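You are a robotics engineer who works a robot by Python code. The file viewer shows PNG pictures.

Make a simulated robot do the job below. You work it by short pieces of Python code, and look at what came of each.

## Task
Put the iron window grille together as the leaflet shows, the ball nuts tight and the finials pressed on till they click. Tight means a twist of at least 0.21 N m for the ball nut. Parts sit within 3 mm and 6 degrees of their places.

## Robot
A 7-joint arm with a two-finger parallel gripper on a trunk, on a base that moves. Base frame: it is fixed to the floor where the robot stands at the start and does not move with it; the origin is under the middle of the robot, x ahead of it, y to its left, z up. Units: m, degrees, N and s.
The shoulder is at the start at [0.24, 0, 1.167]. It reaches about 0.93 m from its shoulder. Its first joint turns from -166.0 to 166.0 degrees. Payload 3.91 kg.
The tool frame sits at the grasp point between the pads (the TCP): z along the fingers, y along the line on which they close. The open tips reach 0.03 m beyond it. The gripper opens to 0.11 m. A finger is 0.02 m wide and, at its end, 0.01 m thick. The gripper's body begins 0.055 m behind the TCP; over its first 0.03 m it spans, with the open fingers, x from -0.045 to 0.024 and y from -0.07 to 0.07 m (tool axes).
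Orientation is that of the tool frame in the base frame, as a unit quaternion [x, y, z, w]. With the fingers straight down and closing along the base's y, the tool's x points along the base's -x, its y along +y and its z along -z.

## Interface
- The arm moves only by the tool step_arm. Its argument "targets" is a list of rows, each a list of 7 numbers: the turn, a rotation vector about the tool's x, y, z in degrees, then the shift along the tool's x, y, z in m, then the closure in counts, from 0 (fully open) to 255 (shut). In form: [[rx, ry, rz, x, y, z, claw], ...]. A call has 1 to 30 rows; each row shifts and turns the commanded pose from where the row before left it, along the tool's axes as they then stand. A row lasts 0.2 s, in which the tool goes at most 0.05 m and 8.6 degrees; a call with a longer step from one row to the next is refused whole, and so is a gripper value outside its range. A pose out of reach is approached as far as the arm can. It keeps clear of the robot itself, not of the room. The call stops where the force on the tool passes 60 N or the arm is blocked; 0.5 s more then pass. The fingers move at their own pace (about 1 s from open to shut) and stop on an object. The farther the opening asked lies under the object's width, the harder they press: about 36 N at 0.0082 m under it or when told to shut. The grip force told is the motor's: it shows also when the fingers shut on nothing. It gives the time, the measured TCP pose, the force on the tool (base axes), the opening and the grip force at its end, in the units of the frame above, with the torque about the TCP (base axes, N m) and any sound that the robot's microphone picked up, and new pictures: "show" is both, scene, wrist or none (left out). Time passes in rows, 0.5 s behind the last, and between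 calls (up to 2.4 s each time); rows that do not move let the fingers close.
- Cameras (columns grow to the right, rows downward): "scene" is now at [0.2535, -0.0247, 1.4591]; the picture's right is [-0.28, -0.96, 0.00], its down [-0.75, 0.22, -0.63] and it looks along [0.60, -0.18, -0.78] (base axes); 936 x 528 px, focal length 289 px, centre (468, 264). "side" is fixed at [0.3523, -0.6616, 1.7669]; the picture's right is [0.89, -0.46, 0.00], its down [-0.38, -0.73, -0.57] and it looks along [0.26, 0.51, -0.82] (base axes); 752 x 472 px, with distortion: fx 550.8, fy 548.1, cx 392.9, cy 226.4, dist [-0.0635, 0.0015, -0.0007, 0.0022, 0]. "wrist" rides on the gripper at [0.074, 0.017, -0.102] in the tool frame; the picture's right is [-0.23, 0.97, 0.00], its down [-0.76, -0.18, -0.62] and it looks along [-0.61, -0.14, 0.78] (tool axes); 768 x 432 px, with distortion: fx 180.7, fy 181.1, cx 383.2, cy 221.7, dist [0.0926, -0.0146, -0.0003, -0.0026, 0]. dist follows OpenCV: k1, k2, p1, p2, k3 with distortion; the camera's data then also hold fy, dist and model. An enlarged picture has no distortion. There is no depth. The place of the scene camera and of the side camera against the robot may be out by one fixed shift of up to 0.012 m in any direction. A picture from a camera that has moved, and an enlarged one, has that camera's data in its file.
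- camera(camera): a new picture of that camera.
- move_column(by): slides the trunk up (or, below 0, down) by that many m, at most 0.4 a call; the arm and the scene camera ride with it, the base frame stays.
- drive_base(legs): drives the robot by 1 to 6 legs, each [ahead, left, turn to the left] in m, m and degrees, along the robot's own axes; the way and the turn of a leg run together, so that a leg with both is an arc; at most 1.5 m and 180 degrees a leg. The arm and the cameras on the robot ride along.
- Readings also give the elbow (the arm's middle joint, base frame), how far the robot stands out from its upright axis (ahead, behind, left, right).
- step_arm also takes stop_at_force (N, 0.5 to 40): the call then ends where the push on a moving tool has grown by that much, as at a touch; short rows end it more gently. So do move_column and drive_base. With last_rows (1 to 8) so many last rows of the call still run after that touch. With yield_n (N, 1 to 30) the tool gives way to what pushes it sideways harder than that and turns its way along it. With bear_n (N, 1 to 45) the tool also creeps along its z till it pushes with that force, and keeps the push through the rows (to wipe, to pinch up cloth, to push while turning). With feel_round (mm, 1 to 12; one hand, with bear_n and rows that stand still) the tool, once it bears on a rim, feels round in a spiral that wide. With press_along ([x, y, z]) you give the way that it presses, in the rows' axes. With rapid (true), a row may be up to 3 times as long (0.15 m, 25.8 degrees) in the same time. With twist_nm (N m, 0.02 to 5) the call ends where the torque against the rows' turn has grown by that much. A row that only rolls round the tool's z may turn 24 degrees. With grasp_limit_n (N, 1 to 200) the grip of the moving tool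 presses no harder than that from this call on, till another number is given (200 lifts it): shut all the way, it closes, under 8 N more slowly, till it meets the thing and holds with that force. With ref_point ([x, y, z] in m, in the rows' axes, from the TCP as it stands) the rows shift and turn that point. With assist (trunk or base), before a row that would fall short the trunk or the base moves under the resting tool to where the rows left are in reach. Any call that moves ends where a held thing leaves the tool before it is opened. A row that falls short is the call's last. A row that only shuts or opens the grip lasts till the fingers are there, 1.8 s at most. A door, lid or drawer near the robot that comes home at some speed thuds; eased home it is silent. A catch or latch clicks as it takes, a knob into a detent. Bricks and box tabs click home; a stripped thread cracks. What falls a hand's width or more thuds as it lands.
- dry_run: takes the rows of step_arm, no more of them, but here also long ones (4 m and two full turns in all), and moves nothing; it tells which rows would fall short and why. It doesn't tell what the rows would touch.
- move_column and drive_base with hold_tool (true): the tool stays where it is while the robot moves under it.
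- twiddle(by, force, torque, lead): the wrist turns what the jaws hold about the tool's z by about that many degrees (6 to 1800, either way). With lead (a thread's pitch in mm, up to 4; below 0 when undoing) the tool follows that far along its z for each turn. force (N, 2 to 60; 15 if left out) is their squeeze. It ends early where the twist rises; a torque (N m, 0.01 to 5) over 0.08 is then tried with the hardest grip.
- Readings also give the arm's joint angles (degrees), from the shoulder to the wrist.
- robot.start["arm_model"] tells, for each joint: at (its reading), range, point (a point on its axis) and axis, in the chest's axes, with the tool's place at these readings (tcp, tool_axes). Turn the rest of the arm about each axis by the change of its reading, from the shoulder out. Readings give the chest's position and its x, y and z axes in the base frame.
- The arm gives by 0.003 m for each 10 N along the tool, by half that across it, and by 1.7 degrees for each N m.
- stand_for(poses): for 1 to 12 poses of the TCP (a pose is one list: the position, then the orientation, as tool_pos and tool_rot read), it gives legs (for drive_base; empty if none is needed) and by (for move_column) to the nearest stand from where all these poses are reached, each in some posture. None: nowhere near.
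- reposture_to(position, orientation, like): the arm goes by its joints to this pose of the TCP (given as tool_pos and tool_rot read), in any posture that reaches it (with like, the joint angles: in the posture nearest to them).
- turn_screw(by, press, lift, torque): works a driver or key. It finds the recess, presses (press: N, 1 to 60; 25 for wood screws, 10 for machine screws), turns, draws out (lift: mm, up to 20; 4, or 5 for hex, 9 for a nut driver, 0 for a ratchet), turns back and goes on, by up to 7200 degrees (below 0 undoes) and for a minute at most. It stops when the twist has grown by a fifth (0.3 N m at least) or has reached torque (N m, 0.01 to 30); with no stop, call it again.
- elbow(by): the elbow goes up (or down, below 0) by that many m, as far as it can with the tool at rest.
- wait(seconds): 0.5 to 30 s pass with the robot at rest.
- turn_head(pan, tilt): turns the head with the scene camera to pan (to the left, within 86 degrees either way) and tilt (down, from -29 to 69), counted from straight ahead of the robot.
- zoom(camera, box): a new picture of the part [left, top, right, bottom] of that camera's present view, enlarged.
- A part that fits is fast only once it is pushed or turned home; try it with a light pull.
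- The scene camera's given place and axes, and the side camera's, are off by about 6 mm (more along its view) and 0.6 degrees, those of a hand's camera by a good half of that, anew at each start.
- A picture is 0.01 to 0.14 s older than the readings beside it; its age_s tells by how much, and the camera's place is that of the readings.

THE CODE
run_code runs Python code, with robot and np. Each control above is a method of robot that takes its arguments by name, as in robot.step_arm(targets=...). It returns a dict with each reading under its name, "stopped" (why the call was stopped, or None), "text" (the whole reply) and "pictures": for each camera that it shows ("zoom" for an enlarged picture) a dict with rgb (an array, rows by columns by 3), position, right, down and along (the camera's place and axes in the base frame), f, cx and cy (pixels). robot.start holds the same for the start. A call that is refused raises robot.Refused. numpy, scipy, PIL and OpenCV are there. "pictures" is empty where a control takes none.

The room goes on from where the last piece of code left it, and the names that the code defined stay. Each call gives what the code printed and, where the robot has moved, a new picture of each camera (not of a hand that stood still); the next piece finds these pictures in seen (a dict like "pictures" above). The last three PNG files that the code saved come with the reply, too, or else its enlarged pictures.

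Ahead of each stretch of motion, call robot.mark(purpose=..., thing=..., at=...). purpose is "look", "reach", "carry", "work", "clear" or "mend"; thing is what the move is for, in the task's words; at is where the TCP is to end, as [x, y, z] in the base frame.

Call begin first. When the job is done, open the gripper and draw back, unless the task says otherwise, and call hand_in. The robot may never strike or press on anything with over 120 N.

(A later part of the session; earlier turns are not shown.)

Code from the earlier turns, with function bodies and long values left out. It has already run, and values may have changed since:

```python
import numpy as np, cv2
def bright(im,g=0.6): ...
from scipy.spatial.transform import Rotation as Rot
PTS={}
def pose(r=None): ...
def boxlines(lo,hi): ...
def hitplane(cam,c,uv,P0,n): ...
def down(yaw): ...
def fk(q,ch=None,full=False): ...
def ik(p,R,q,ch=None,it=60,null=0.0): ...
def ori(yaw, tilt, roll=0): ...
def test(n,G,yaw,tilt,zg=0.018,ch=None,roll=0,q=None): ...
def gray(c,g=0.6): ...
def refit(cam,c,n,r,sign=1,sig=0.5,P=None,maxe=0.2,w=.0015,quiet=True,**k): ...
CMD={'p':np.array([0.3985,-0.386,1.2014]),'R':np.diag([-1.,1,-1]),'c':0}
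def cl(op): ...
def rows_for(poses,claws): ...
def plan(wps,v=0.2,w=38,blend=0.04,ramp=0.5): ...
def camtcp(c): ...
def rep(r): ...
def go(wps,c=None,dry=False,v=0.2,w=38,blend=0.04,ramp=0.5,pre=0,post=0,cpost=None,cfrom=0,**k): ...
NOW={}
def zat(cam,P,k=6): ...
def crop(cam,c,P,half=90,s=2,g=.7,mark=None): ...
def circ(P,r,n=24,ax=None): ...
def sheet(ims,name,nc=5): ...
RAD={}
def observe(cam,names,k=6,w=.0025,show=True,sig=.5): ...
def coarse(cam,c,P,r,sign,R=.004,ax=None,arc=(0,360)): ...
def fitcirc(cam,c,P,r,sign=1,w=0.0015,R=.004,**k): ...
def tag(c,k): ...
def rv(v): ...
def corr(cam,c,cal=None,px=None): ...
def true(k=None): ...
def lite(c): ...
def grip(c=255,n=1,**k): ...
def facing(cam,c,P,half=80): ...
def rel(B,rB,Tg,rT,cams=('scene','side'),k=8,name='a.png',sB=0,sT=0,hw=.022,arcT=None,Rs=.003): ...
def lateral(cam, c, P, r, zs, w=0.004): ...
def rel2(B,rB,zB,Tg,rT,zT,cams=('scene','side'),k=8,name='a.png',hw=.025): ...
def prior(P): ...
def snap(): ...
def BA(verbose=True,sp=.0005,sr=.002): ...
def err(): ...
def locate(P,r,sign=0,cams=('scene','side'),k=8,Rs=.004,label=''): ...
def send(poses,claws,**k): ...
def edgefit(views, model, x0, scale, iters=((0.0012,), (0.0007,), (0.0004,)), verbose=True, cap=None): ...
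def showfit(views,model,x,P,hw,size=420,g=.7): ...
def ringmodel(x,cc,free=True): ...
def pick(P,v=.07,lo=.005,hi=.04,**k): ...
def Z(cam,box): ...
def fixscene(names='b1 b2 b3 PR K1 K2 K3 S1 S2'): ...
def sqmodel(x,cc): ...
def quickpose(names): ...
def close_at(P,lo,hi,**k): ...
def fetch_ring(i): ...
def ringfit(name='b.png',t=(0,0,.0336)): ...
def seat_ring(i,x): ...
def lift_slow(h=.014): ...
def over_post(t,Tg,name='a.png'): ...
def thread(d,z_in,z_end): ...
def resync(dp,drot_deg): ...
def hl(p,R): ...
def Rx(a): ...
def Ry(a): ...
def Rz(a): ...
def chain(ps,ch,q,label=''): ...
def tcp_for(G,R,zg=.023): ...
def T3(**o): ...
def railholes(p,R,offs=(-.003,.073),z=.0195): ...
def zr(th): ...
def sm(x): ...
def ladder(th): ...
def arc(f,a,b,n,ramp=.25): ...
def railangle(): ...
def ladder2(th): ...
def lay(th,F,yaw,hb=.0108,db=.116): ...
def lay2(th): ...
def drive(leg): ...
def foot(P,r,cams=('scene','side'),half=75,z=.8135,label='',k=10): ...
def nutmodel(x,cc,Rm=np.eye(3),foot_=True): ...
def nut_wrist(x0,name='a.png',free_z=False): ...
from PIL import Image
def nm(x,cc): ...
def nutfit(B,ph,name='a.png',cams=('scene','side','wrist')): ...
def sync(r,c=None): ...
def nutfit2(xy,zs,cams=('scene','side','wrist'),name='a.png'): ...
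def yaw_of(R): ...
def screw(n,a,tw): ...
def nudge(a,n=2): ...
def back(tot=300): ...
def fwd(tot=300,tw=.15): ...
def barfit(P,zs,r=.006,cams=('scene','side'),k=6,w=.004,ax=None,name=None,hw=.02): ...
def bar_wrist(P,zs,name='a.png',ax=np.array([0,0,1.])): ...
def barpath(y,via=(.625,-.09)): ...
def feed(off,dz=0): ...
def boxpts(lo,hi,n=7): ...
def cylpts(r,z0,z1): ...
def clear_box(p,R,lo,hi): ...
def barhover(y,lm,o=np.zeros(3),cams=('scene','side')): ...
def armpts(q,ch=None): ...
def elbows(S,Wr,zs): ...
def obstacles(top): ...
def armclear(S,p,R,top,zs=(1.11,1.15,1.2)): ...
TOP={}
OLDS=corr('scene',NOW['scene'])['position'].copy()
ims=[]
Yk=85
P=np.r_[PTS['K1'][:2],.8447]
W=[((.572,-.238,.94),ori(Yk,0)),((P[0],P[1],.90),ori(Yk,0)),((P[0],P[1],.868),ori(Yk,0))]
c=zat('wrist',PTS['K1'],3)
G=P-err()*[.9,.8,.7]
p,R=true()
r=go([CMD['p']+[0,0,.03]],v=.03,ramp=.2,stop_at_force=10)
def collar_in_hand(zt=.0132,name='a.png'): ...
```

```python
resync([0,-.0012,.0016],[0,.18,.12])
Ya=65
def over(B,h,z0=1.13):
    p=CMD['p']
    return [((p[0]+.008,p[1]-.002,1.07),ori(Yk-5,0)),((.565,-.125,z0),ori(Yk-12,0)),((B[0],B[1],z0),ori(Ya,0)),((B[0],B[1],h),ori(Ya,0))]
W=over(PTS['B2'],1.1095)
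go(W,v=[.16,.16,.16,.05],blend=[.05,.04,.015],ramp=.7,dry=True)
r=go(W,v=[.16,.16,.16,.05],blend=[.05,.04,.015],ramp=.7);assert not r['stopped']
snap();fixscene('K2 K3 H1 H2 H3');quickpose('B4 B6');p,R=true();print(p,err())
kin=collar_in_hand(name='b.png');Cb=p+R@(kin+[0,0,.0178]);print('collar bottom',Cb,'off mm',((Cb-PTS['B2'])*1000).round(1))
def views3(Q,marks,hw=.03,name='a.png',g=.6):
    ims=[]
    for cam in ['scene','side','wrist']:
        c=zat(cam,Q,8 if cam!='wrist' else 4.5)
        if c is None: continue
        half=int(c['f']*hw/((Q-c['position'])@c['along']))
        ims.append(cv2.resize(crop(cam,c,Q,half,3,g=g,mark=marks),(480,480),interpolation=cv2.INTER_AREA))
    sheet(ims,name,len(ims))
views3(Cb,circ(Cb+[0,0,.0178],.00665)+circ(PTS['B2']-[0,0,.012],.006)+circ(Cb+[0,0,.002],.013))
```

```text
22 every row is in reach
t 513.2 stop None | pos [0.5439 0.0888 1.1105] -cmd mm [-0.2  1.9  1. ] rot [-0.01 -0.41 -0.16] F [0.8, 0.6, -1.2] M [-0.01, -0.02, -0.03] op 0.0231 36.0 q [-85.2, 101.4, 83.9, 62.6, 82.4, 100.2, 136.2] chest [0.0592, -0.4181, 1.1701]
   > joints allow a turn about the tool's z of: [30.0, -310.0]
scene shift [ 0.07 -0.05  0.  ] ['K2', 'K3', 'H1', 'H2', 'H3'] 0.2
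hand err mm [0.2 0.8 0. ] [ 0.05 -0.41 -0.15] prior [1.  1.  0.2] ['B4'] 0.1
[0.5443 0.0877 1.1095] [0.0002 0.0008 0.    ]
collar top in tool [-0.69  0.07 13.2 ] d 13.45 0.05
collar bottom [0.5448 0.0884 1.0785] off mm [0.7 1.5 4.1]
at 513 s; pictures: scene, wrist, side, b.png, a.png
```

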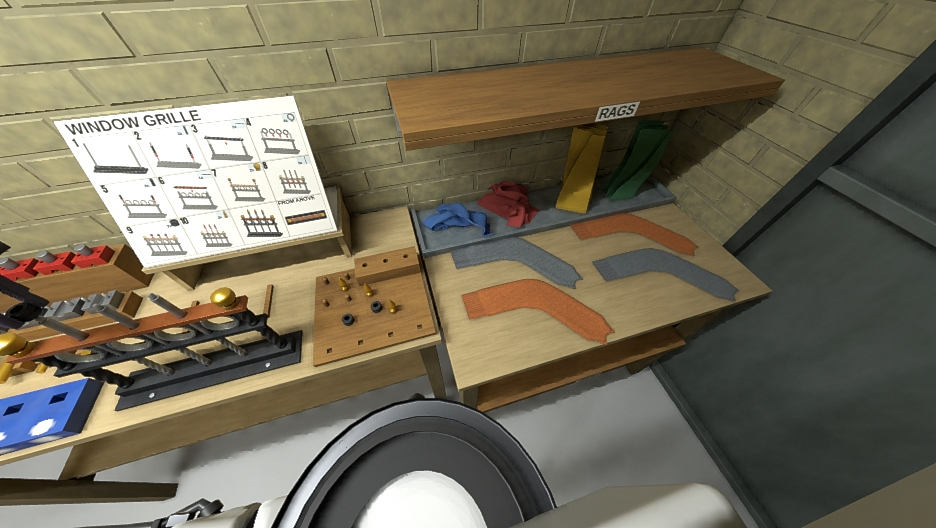

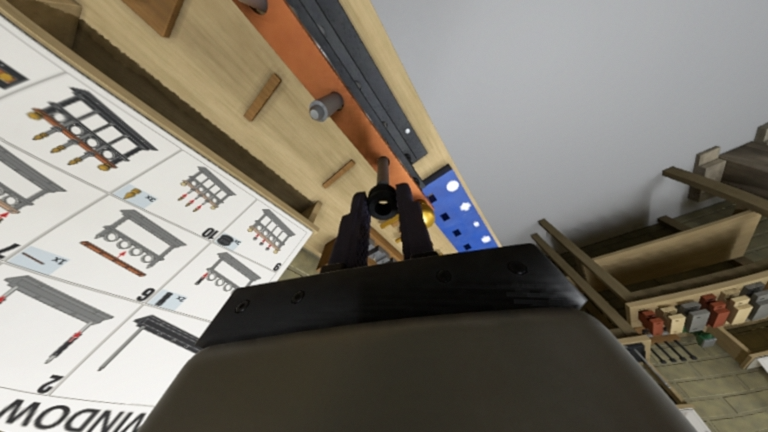

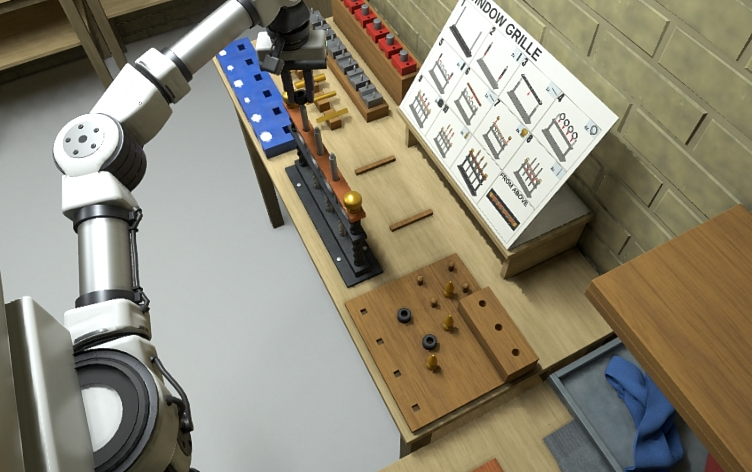

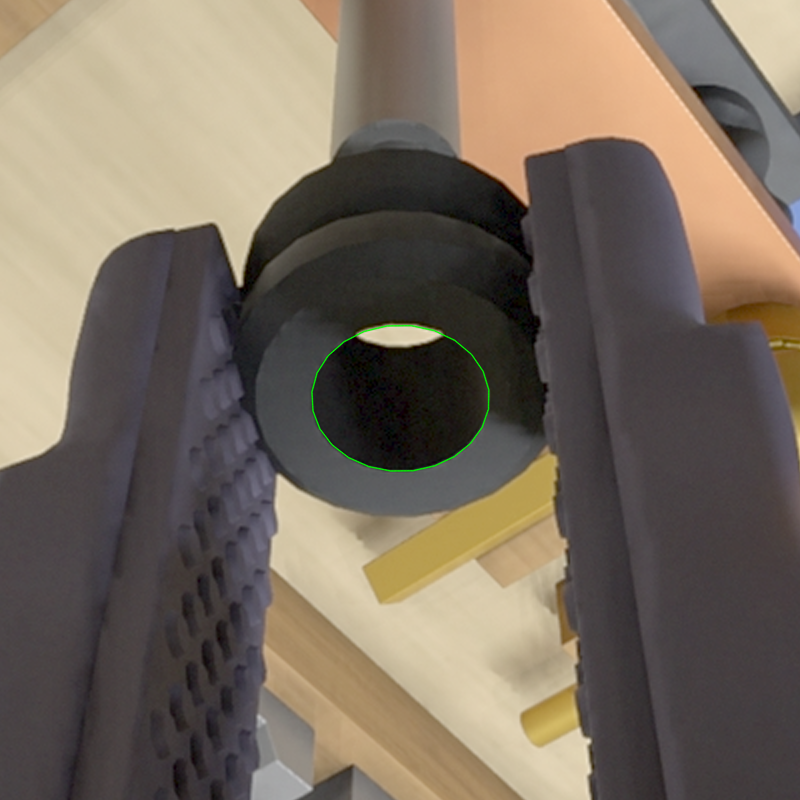

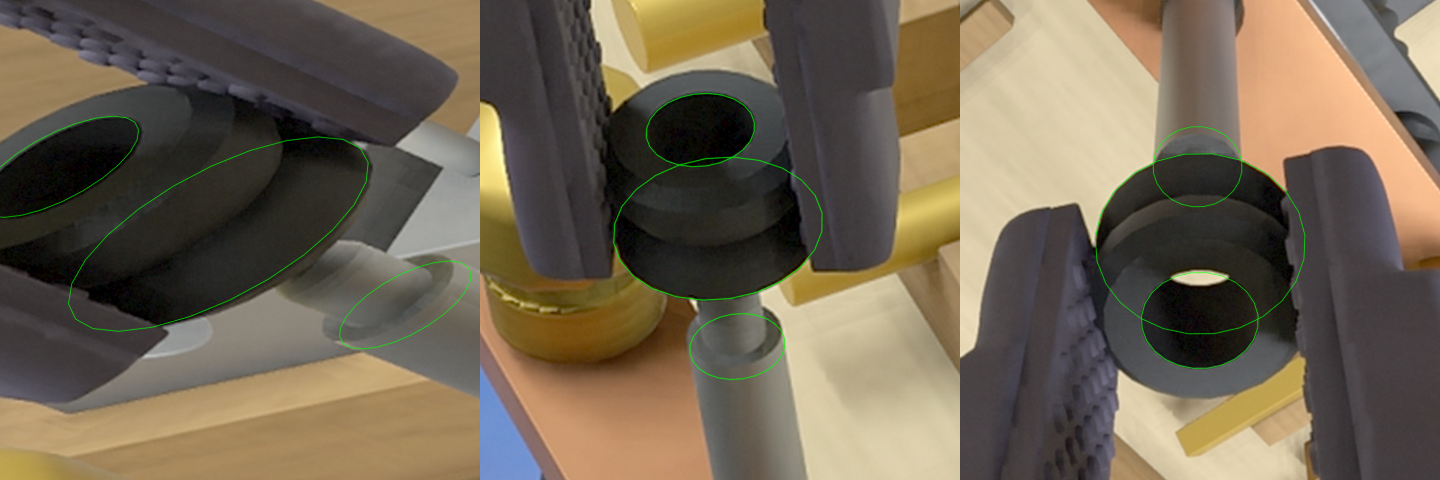

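```python
def collar_off(B,lm):
    snap();fixscene('K2 K3 H1 H2 H3');quickpose(lm);p,R=true()
    Ct=p+R@kin;est=[Ct]
    for cam in ['side','scene']:
        c=zat(cam,Ct,8)
        if c is None: continue
        Pf,rf,e,uv=fitcirc(cam,c,Ct,.00665,0,R=.0015);print(cam,((Pf-Ct)*1000).round(2),round(rf*2000,1),round(e,2))
        if cam=='side' and e<.1 and abs(rf-.00665)<.0003: est.append(Pf)
    Cb=np.mean(est,0)+R@[0,0,.0178];print('collar bottom',Cb,'off mm',((Cb-B)*1000).round(2))
    views3(Cb,circ(Cb+[0,0,.0178],.00665)+circ(B-[0,0,.0105],.006)+circ(Cb+[0,0,.002],.013));return (Cb-B)
X=CMD['p'][:2]-[.0007,.0015];z0=CMD['p'][2]
r=go([(*X,z0-.003),(*X,z0-.012)],v=.025,ramp=.2,blend=.001,stop_at_force=4)
d=collar_off(PTS['B2'],'B4 B6')
```

```text
t 514.3 stop None | pos [0.542  0.087  1.0973] -cmd mm [-1.4  1.6 -0.2] rot [-0.01 -0.41 -0.16] F [-0.6, -0.8, -0.8] M [-0.01, 0.01, -0.04] op 0.0231 36.0 q [-85.9, 100.5, 84.3, 64.4, 82.8, 99.2, 135.3] chest [0.0592, -0.418, 1.1701]
   > joints allow a turn about the tool's z of: [30.0, -310.0]
scene shift [0.06 0.01 0.08] ['K2', 'K3', 'H1', 'H2', 'H3'] 0.1
hand err mm [ 0.2 -0.3  0. ] [ 0.05 -0.38 -0.13] prior [ 0.1 -0.1 -0.1] ['B4'] 0.1
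side [0.38 0.37 0.  ] 13.3 0.06
scene [-0.25 -0.76  0.  ] 13.3 0.05
collar bottom [0.5443 0.086  1.0665] off mm [ 0.16 -0.92 -7.89]
at 514 s; pictures: scene, wrist, side, a.png
```

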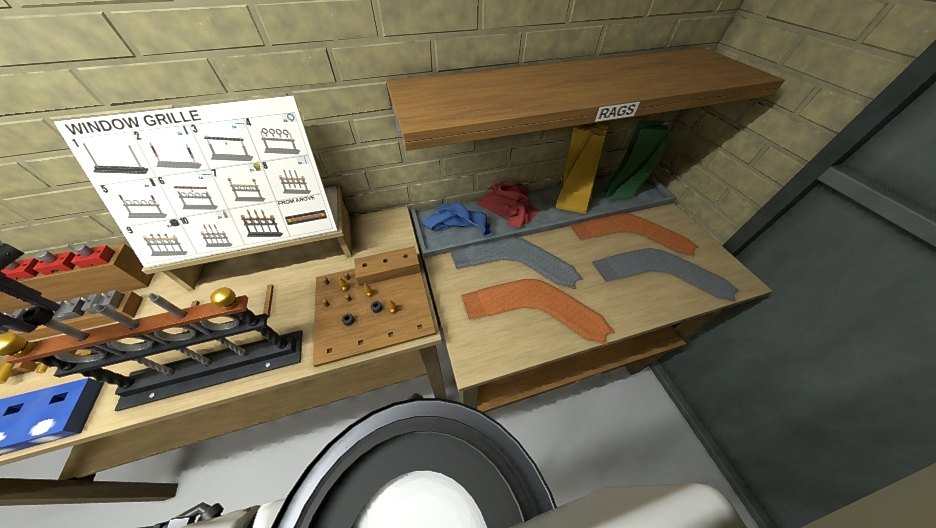

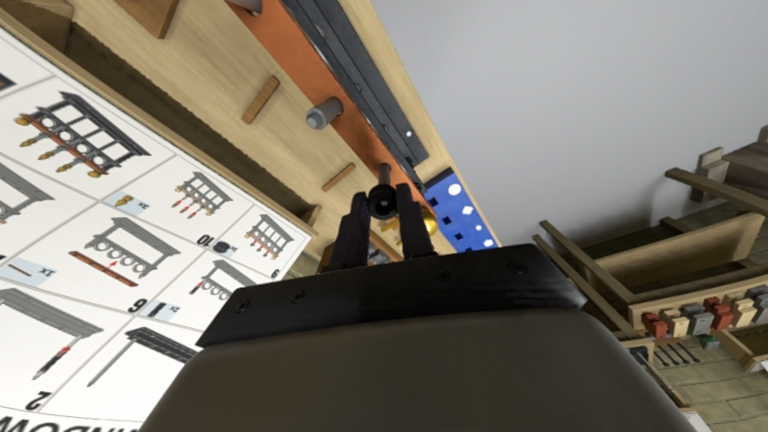

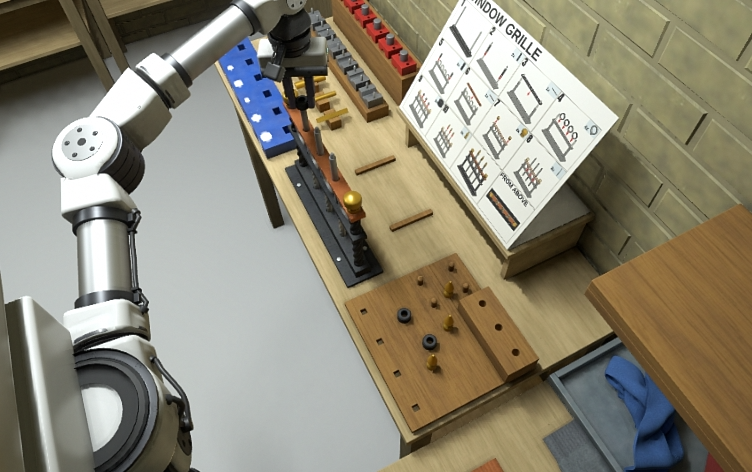

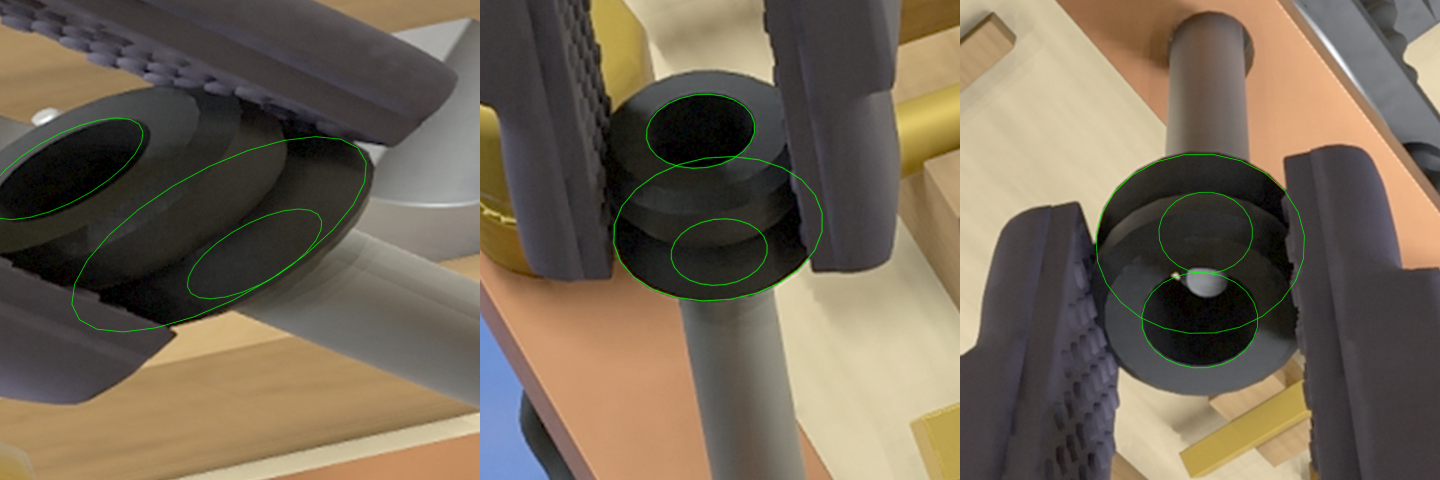

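```python
X=CMD['p'][:2]+[-.0002,.0006];z0=CMD['p'][2]
r=go([(*X,z0-.001),(*X,z0-.062)],v=[.006,.025],ramp=.2,blend=.0005,stop_at_force=4)
d=collar_off(PTS['B2'],'B4 B6')
```

```text
t 518.0 stop stopped in row 15: the force on the tool changed by as much as was asked; the commanded pose now lies on the row's line, as far along as the tool got | pos [0.5408 0.0868 1.0404] -cmd mm [-2.4  0.8  0.2] rot [-0.01 -0.41 -0.16] F [-0.5, 0.1, -0.4] M [0.05, 0.0, 0.05] op 0.0231 35.7 q [-87.2, 96.2, 87.0, 67.5, 85.3, 94.8, 134.2] chest [0.059, -0.4182, 1.1701]
   > joints allow a turn about the tool's z of: [30.0, -310.0]
   > stopped in row 15: the force on the tool changed by as much as was asked; the commanded pose now lies on the row's line, as far along as the tool got
scene shift [ 0.02  0.08 -0.01] ['K2', 'K3', 'H1', 'H2', 'H3'] 0.1
hand err mm [-0.9  0.2 -0.3] [ 0.04 -0.43 -0.12] prior [-0.4 -0.6  0.1] ['B4'] 0.1
side [ 0.56 -0.89  0.  ] 12.7 0.16
scene [-0.25 -0.85  0.  ] 13.2 0.11
collar bottom [0.5428 0.0869 1.0089] off mm [ -1.31  -0.01 -65.49]
at 518 s; pictures: scene, wrist, side, a.png
```

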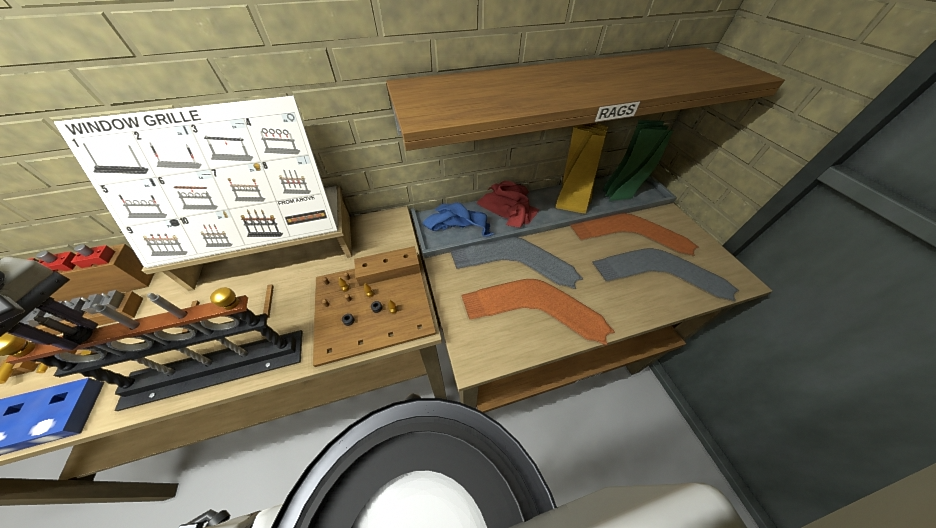

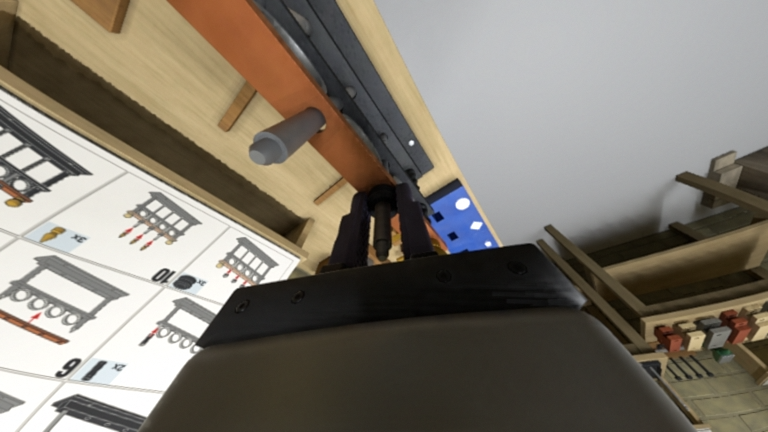

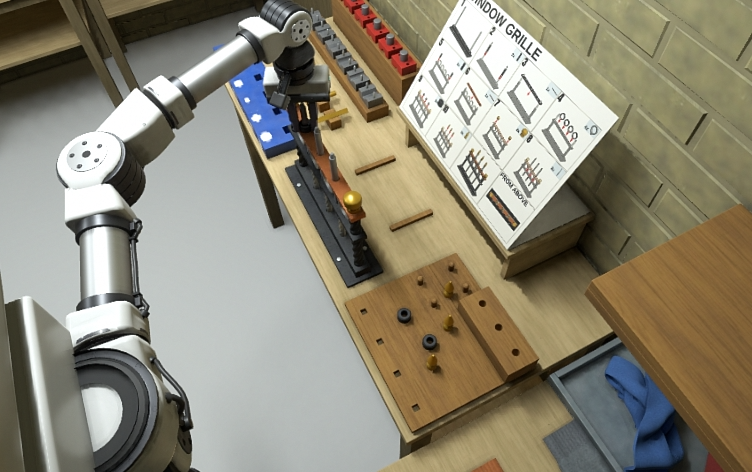

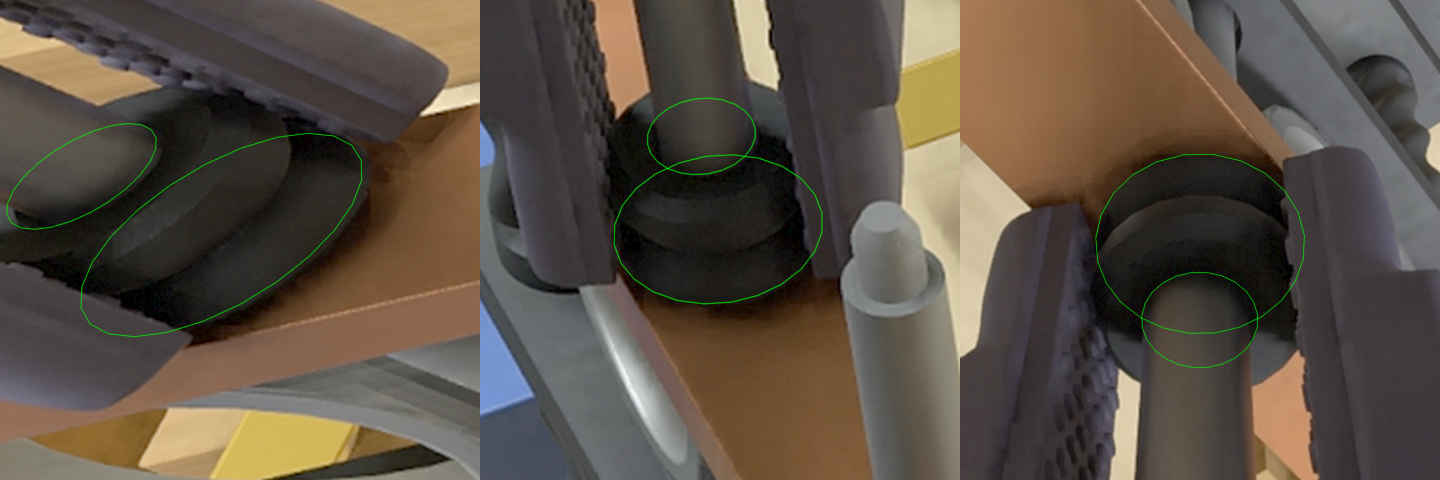

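```python
def fetch_collar(n,prev,name,B,lm):
    global kin
    robot.mark(purpose='clear',thing=prev,at=[float(CMD['p'][0]),float(CMD['p'][1]),1.135])
    r=grip(cl(.040))
    P=np.r_[PTS[n][:2],.8447];robot.mark(purpose='reach',thing=name,at=P.tolist());p=CMD['p']
    W=[((p[0],p[1],1.145),CMD['R']),((.56,min(-.14,p[1]-.1),1.135),ori(Yk-8,0)),((P[0],P[1]+.01,1.02),ori(Yk,0)),((P[0],P[1],.866),ori(Yk,0))]
    r=go(W,v=[.14,.24,.22,.16],blend=[.03,.05,.05],ramp=.6);assert not r['stopped'];print('elbow',r['elbow'])
    snap();quickpose(lm);p,R=true();print(p,err())
    G=P-err()*[.9,.8,.8]
    r=go([(G[0],G[1],CMD['p'][2]-.008),G],v=.025,ramp=.2,blend=.004,stop_at_force=6);assert not r['stopped']
    snap();quickpose(lm);p,R=true();print(p,err())
    close_at(P,.022,.029)
    robot.mark(purpose='carry',thing=name,at=[float(B[0]),float(B[1]),1.0383])
    r=go([CMD['p']+[0,0,.03]],v=.03,ramp=.2,stop_at_force=10)
    snap();kin=collar_in_hand()
fetch_collar('K2','first collar','second collar',PTS['B4'],'K2 K3 H1 H2 H3')
c=Z('side',[270,80,370,200]);Image.fromarray(bright(c['rgb'],.7)).save('b.png')
```

```text
t 518.9 stop None | pos [0.5427 0.0868 1.0414] -cmd mm [-0.5  0.8  1.2] rot [-0.01 -0.41 -0.16] F [0.7, 0.9, -0.6] M [0.02, 0.02, 0.01] op 0.0401 0.2 q [-87.2, 96.2, 86.9, 67.5, 85.3, 94.8, 134.2] chest [0.0591, -0.4181, 1.1701]
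   > mean force: [0.32, 0.06, -0.24]
   > joints allow a turn about the tool's z of: [30.0, -310.0]
t 523.2 stop None | pos [ 0.569  -0.2673  0.8683] -cmd mm [-1.6  2.1  2.3] rot [-0.01 -0.16  0.06] F [-0.5, 0.5, 0.3] M [0.02, 0.01, 0.0] op 0.0401 0.0 q [-76.7, 90.6, 105.2, 114.7, 95.8, 76.0, 56.2] chest [0.0591, -0.4181, 1.1701]
   > joints allow a turn about the tool's z of: [110.0, -230.0]
elbow [0.2774, -0.0778, 1.163]
hand err mm [0.6 0.3 1.9] [ 0.04 -0.05  0.09] prior [1.1 0.7 2. ] ['K2', 'K3', 'H1', 'H2'] 0.5
[ 0.5712 -0.2691  0.8679] [0.0006 0.0003 0.0019]
t 524.8 stop None | pos [ 0.5684 -0.2698  0.8442] -cmd mm [-1.7 -0.2  1.1] rot [0.   0.   0.06] F [0.3, -0.6, 0.0] M [0.04, -0.02, 0.02] op 0.0401 0.1 q [-76.1, 88.9, 107.7, 113.7, 98.3, 74.4, 56.0] chest [0.0591, -0.4181, 1.1701]
   > joints allow a turn about the tool's z of: [110.0, -240.0]
hand err mm [0.6 0.1 0.9] [-0.01 -0.    0.09] prior [ 0.8 -0.9  0.5] ['K2', 'K3', 'H1'] 0.4
[ 0.5707 -0.2695  0.8441] [0.0006 0.0001 0.0009]
correction mm [-0.1  0.2  0.6]
t 526.1 stop None | pos [ 0.5701 -0.2692  0.8461] -cmd mm [0.1 0.3 2.3] rot [0.   0.   0.06] F [0.0, 1.0, -1.2] M [-0.01, 0.04, 0.03] op 0.0249 35.4 q [-76.2, 89.0, 107.6, 113.7, 98.2, 74.4, 56.0] chest [0.0591, -0.4181, 1.1701]
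   > joints allow a turn about the tool's z of: [110.0, -240.0]
t 527.9 stop None | pos [ 0.5696 -0.2684  0.8745] -cmd mm [-0.4  1.1  0.7] rot [0.   0.   0.06] F [-0.5, -0.5, 0.5] M [0.03, -0.05, -0.01] op 0.0 27.6 q [-76.7, 91.4, 104.7, 115.1, 95.1, 76.2, 56.0] chest [0.0591, -0.4181, 1.1701]
   > joints allow a turn about the tool's z of: [110.0, -230.0]
collar top in tool [ 1.19 -0.48 13.2 ] d 12.94 0.13
at 528 s; pictures: scene, wrist, side, a.png, b.png
```

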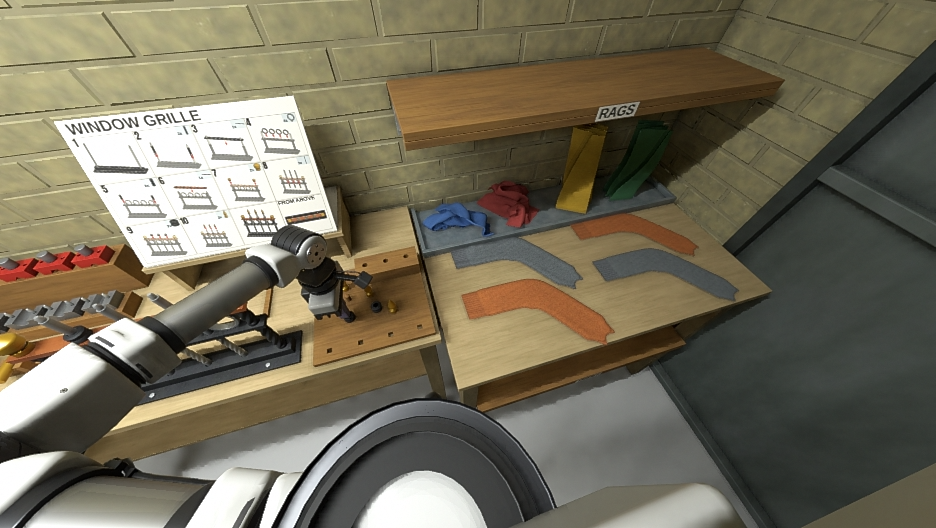

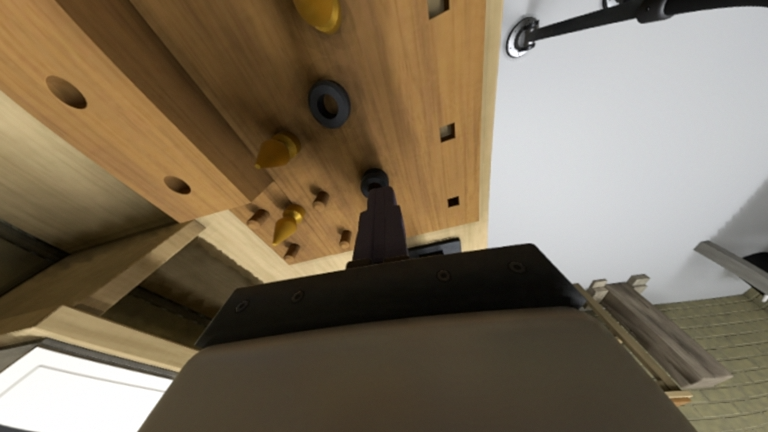

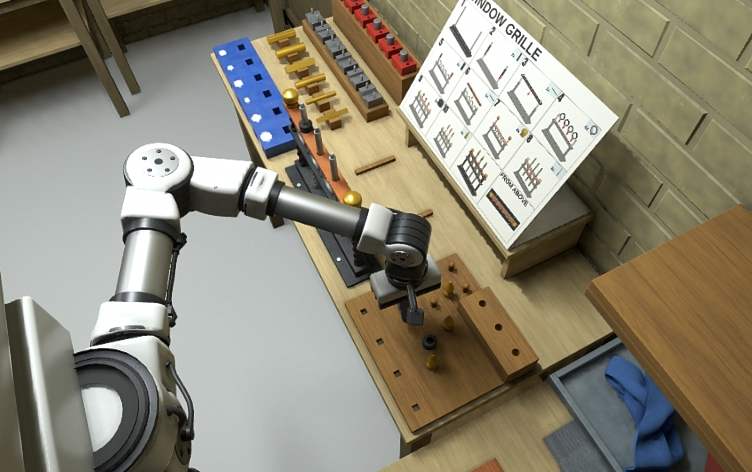

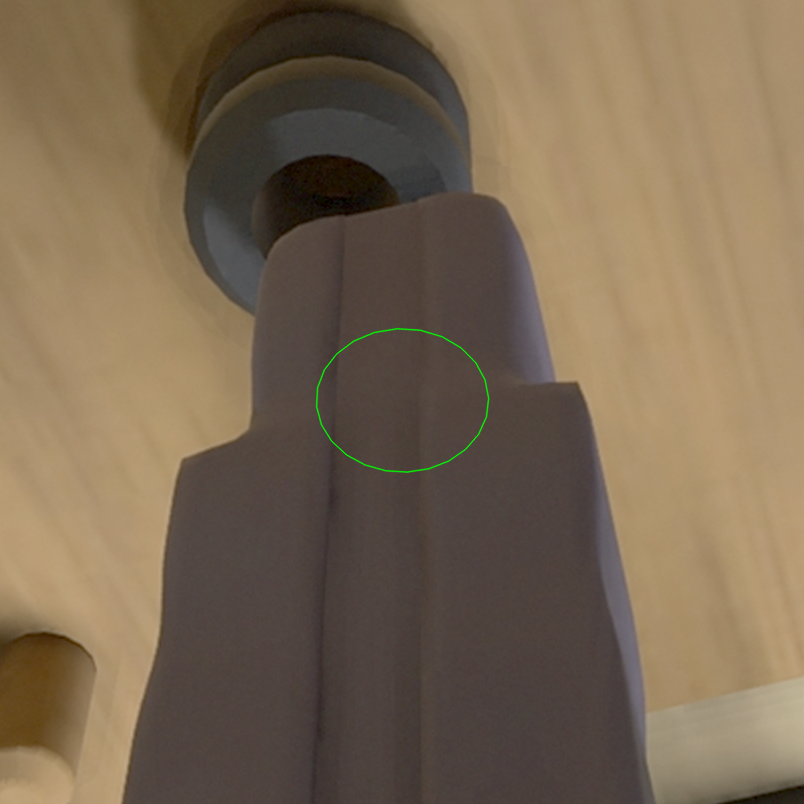

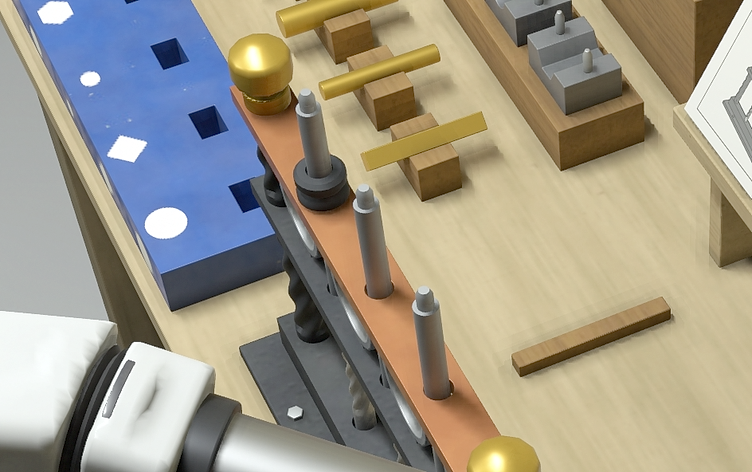

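```python
fixscene('K3 H1 H2 H3');quickpose('K3 H1 H2 H3');p,R=true();print(p,err())
c=zat('wrist',PTS['K2'],5)
def colmodel(x,cc):
    C=np.r_[x[:2],.8137];d=cc['position']-C;a0=np.arctan2(d[1],d[0]);P=[];Tn=[]
    for rr,z,aa in [(.00665,.0178,np.linspace(-.9,.9,16)),(.013,.002,np.linspace(-.9,.9,16))]:
        for a in np.round(a0,1)+aa: P.append(C+[rr*np.cos(a),rr*np.sin(a),z]);Tn.append([-np.sin(a),np.cos(a),0])
    return np.array(P),np.array(Tn)
for dx in [(0.004,0),(0.004,-.002),(.006,0)]:
    x=edgefit([('wrist',c)],colmodel,PTS['K2'][:2]+dx,[.001,.001],iters=((.002,),(.001,),(.0005,)))
Q=np.r_[x,.8315];views3(Q,circ(Q,.00665)+circ(Q-[0,0,.0158],.013))
```

```text
scene shift [-0.04  0.05  0.09] ['K3', 'H1', 'H2', 'H3'] 0.2
hand err mm [ 0.9 -0.5  0.5] [0.03 0.03 0.1 ] prior [ 1.6 -0.3  0.9] ['K3', 'H1', 'H2'] 0.5
[ 0.5709 -0.2699  0.8743] [ 0.0009 -0.0005  0.0005]
fit [ 0.5759 -0.2684] med 0.27 mm 32
fit [ 0.5778 -0.2722] med 0.04 mm 29
fit [ 0.5762 -0.2698] med 0.21 mm 27
at 528 s; pictures: a.png
```

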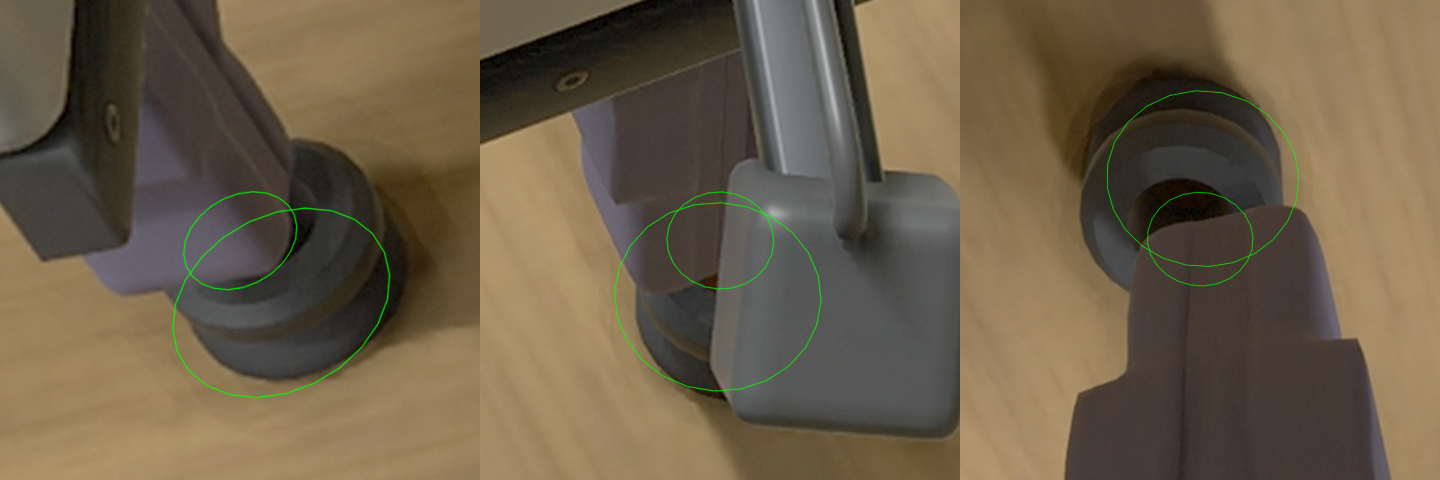

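```python
PTS['K2']=np.array([.5778,-.2722,.8315]);P=np.r_[PTS['K2'][:2],.8437]
robot.mark(purpose='mend',thing='second collar',at=P.tolist())
G=P-np.array([.0007,-.0002,.0012])
r=go([(G[0],G[1],CMD['p'][2]-.004),G],c=cl(.040),v=[.012,.025],ramp=.2,blend=.002,stop_at_force=6);assert not r['stopped']
snap();quickpose('K3 H1 H2');p,R=true();print(p,err())
kin=collar_in_hand(zt=p[2]-.8315);print(p+R@kin)
```

```text
t 530.3 stop None | pos [ 0.5761 -0.2702  0.8445] -cmd mm [-1.   1.8  2. ] rot [0.   0.   0.06] F [-0.7, 0.4, 0.1] M [0.01, -0.01, -0.02] op 0.04 0.0 q [-75.1, 88.6, 107.2, 112.5, 98.0, 74.8, 56.1] chest [0.0589, -0.4191, 1.1686]
   > joints allow a turn about the tool's z of: [110.0, -240.0]
hand err mm [0.9 0.3 1.2] [0.   0.03 0.1 ] prior [0.8 1.  1.2] ['K3', 'H1'] 0.2
[ 0.578  -0.2717  0.8437] [0.0009 0.0003 0.0012]
collar top in tool [ 0.54  0.22 12.22] d 13.34 0.02
[ 0.5778 -0.2722  0.8315]
at 530 s; pictures: scene, wrist, side, a.png
```

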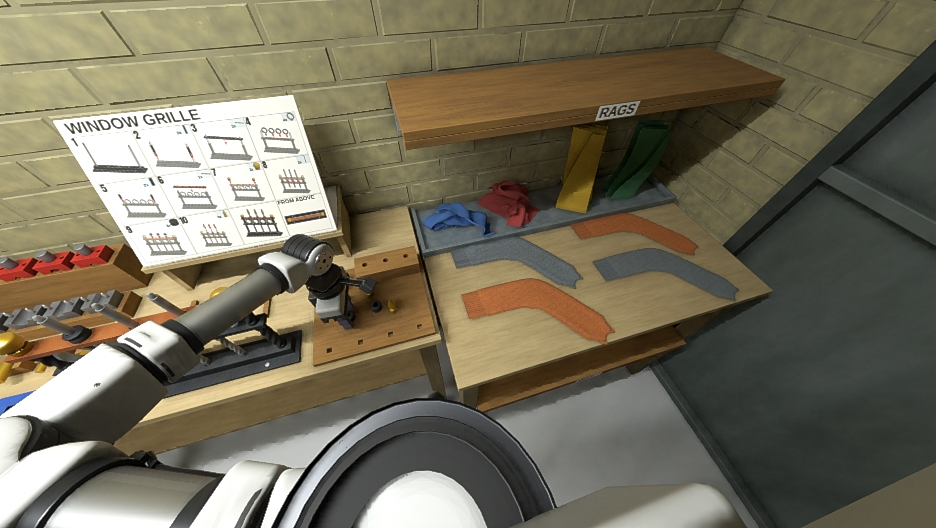

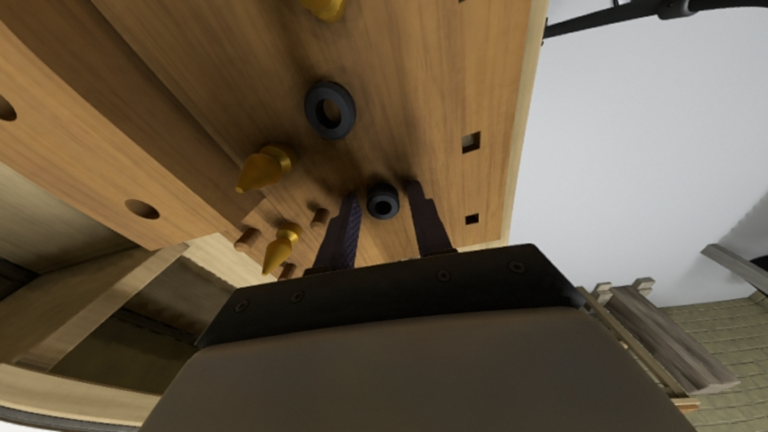

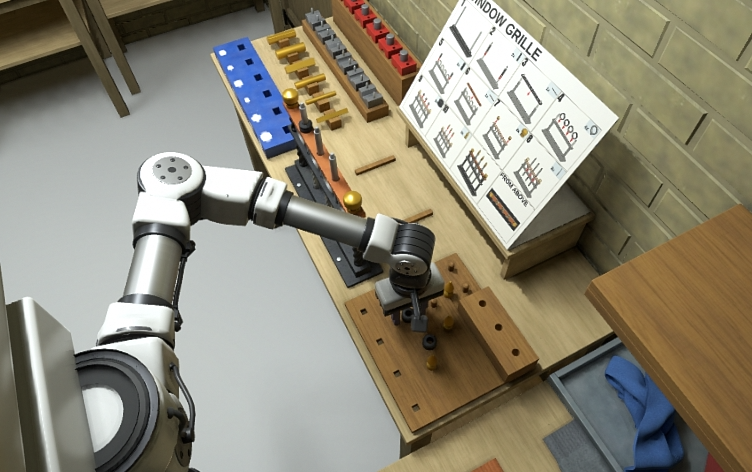

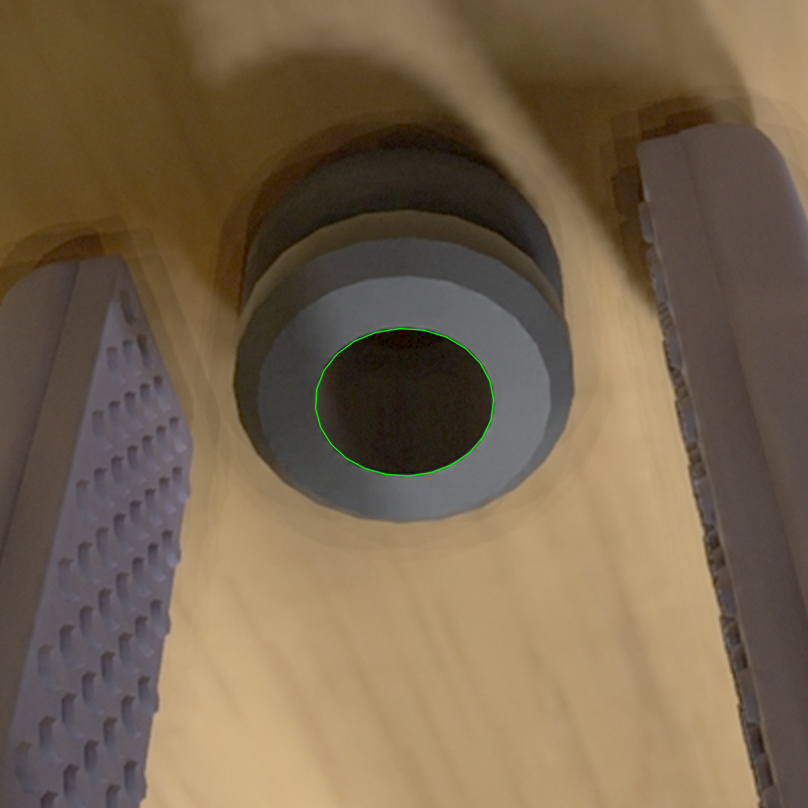

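```python
r=grip(255,n=2);assert .021<r['opening']<.029
robot.mark(purpose='carry',thing='second collar',at=[.5435,.0164,1.0373])
r=go([CMD['p']+[0,0,.03]],v=.025,ramp=.3,stop_at_force=10)
snap();kin=collar_in_hand(zt=.0122)
```

```text
t 531.3 stop None | pos [ 0.576  -0.2704  0.8445] -cmd mm [-1.1  1.6  2. ] rot [-0.01 -0.16 -0.11] F [0.2, 0.3, -0.8] M [-0.01, -0.03, 0.0] op 0.0233 35.2 q [-75.2, 88.6, 107.2, 112.7, 98.2, 74.6, 56.0] chest [0.0589, -0.4191, 1.1686]
   > mean force: [-0.05, 0.17, -0.09]
   > joints allow a turn about the tool's z of: [110.0, -240.0]
t 533.2 stop None | pos [ 0.5741 -0.2706  0.8721] -cmd mm [-3.   1.4 -0.4] rot [-0.01 -0.16 -0.11] F [0.4, 1.0, -0.9] M [-0.01, 0.02, 0.01] op 0.0233 36.3 q [-75.9, 91.0, 104.4, 114.4, 95.2, 76.4, 55.9] chest [0.0589, -0.4191, 1.1686]
   > joints allow a turn about the tool's z of: [110.0, -230.0]
collar top in tool [ 0.34 -0.03 12.2 ] d 13.39 0.03
at 533 s; pictures: scene, wrist, side, a.png
```

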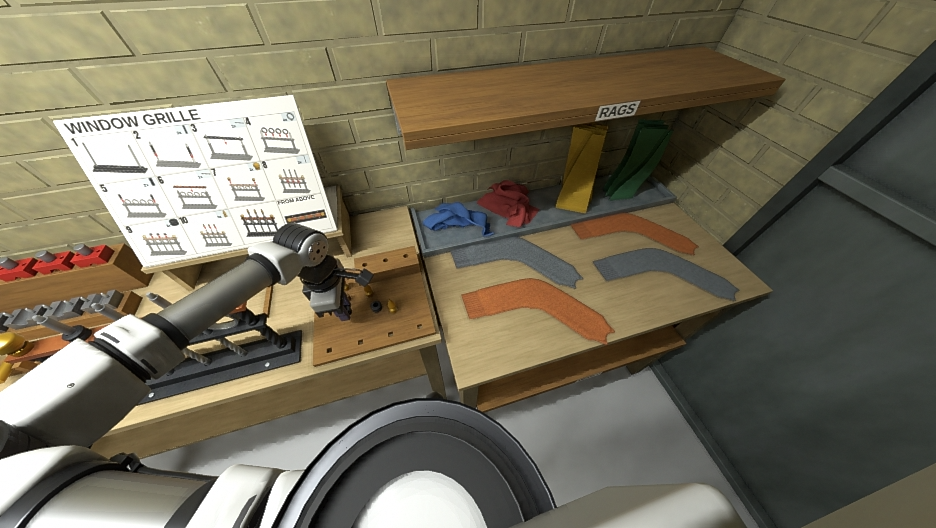

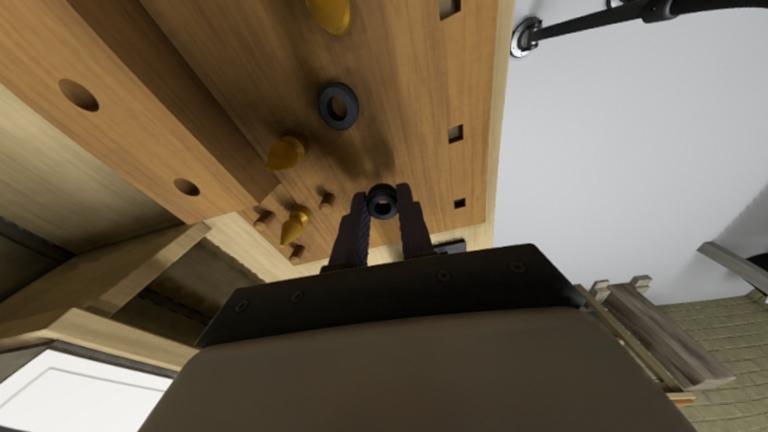

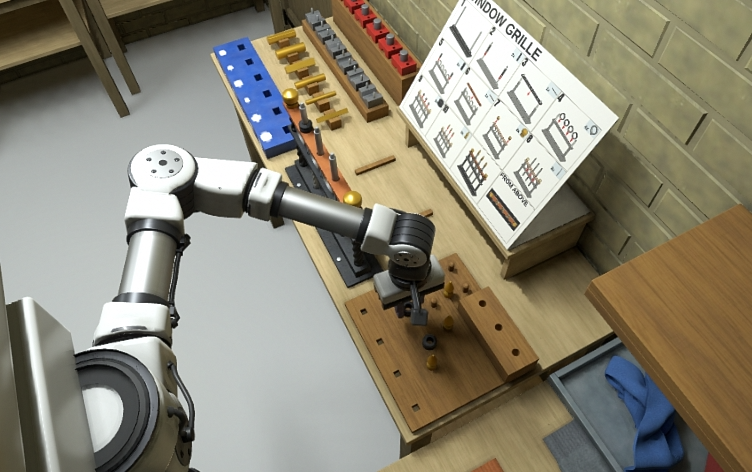

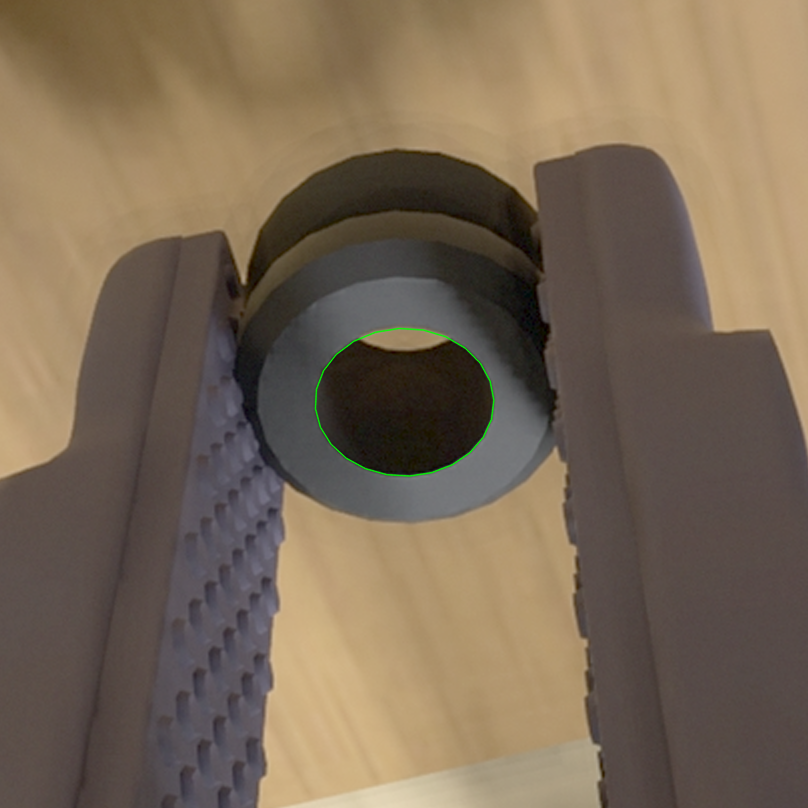

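```python
def collar_off(B,lm,sl='K3 H1 H2 H3'):
    snap();fixscene(sl);quickpose(lm);p,R=true()
    Ct=p+R@kin;est=[Ct];obs=[]
    for cam in ['side','scene']:
        c=zat(cam,Ct,8)
        if c is None: continue
        Pf,rf,e,uv=fitcirc(cam,c,Ct,.00665,0,R=.002);print(cam,((Pf-Ct)*1000).round(2),round(rf*2000,1),round(e,2))
        if e<.1 and abs(rf-.00665)<.0003:
            est.append(Pf)
    Cb=np.mean(est,0)+R@[0,0,.0178];print('collar bottom',Cb,'off mm',((Cb-B)*1000).round(2))
    views3(Cb,circ(Cb+[0,0,.0178],.00665)+circ(B-[0,0,.0105],.006)+circ(Cb+[0,0,.002],.013));return (Cb-B)
p=CMD['p'];B=PTS['B4']
W=[((p[0]+.004,p[1]+.03,1.06),ori(Yk-5,0)),((.56,-.13,1.13),ori(Yk-12,0)),((B[0],B[1],1.13),ori(Ya,0)),((B[0],B[1],1.108),ori(Ya,0))]
r=go(W,v=[.16,.16,.16,.05],blend=[.05,.04,.015],ramp=.7);assert not r['stopped']
d=collar_off(B,'B6');k2=collar_in_hand(zt=.0122,name='b.png')
```

```text
t 537.7 stop None | pos [0.5405 0.018  1.1086] -cmd mm [-3.   1.6  0.6] rot [-0.07 -0.32 -0.  ] F [-0.4, -0.4, -0.7] M [0.03, 0.03, -0.02] op 0.0233 36.1 q [-90.1, 102.1, 82.3, 79.9, 79.2, 99.1, 123.3] chest [0.0589, -0.4191, 1.1686]
   > joints allow a turn about the tool's z of: [50.0, -200.0]
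scene shift [-0.03 -0.03  0.06] ['K3', 'H1', 'H2', 'H3'] 0.1
hand err mm [-0.7 -0.3 -0. ] [-0.04 -0.34 -0.02] prior [-0.5 -0.2  0. ] ['B6'] 0.0
side [0.39 1.2  0.  ] 13.4 0.03
scene [0.26 0.39 0.  ] 13.4 0.04
collar bottom [0.5431 0.0163 1.078 ] off mm [-0.44 -0.06  3.58]
collar top in tool [ 0.34  0.02 12.2 ] d 13.50 0.04
at 538 s; pictures: scene, wrist, side, a.png, b.png
```

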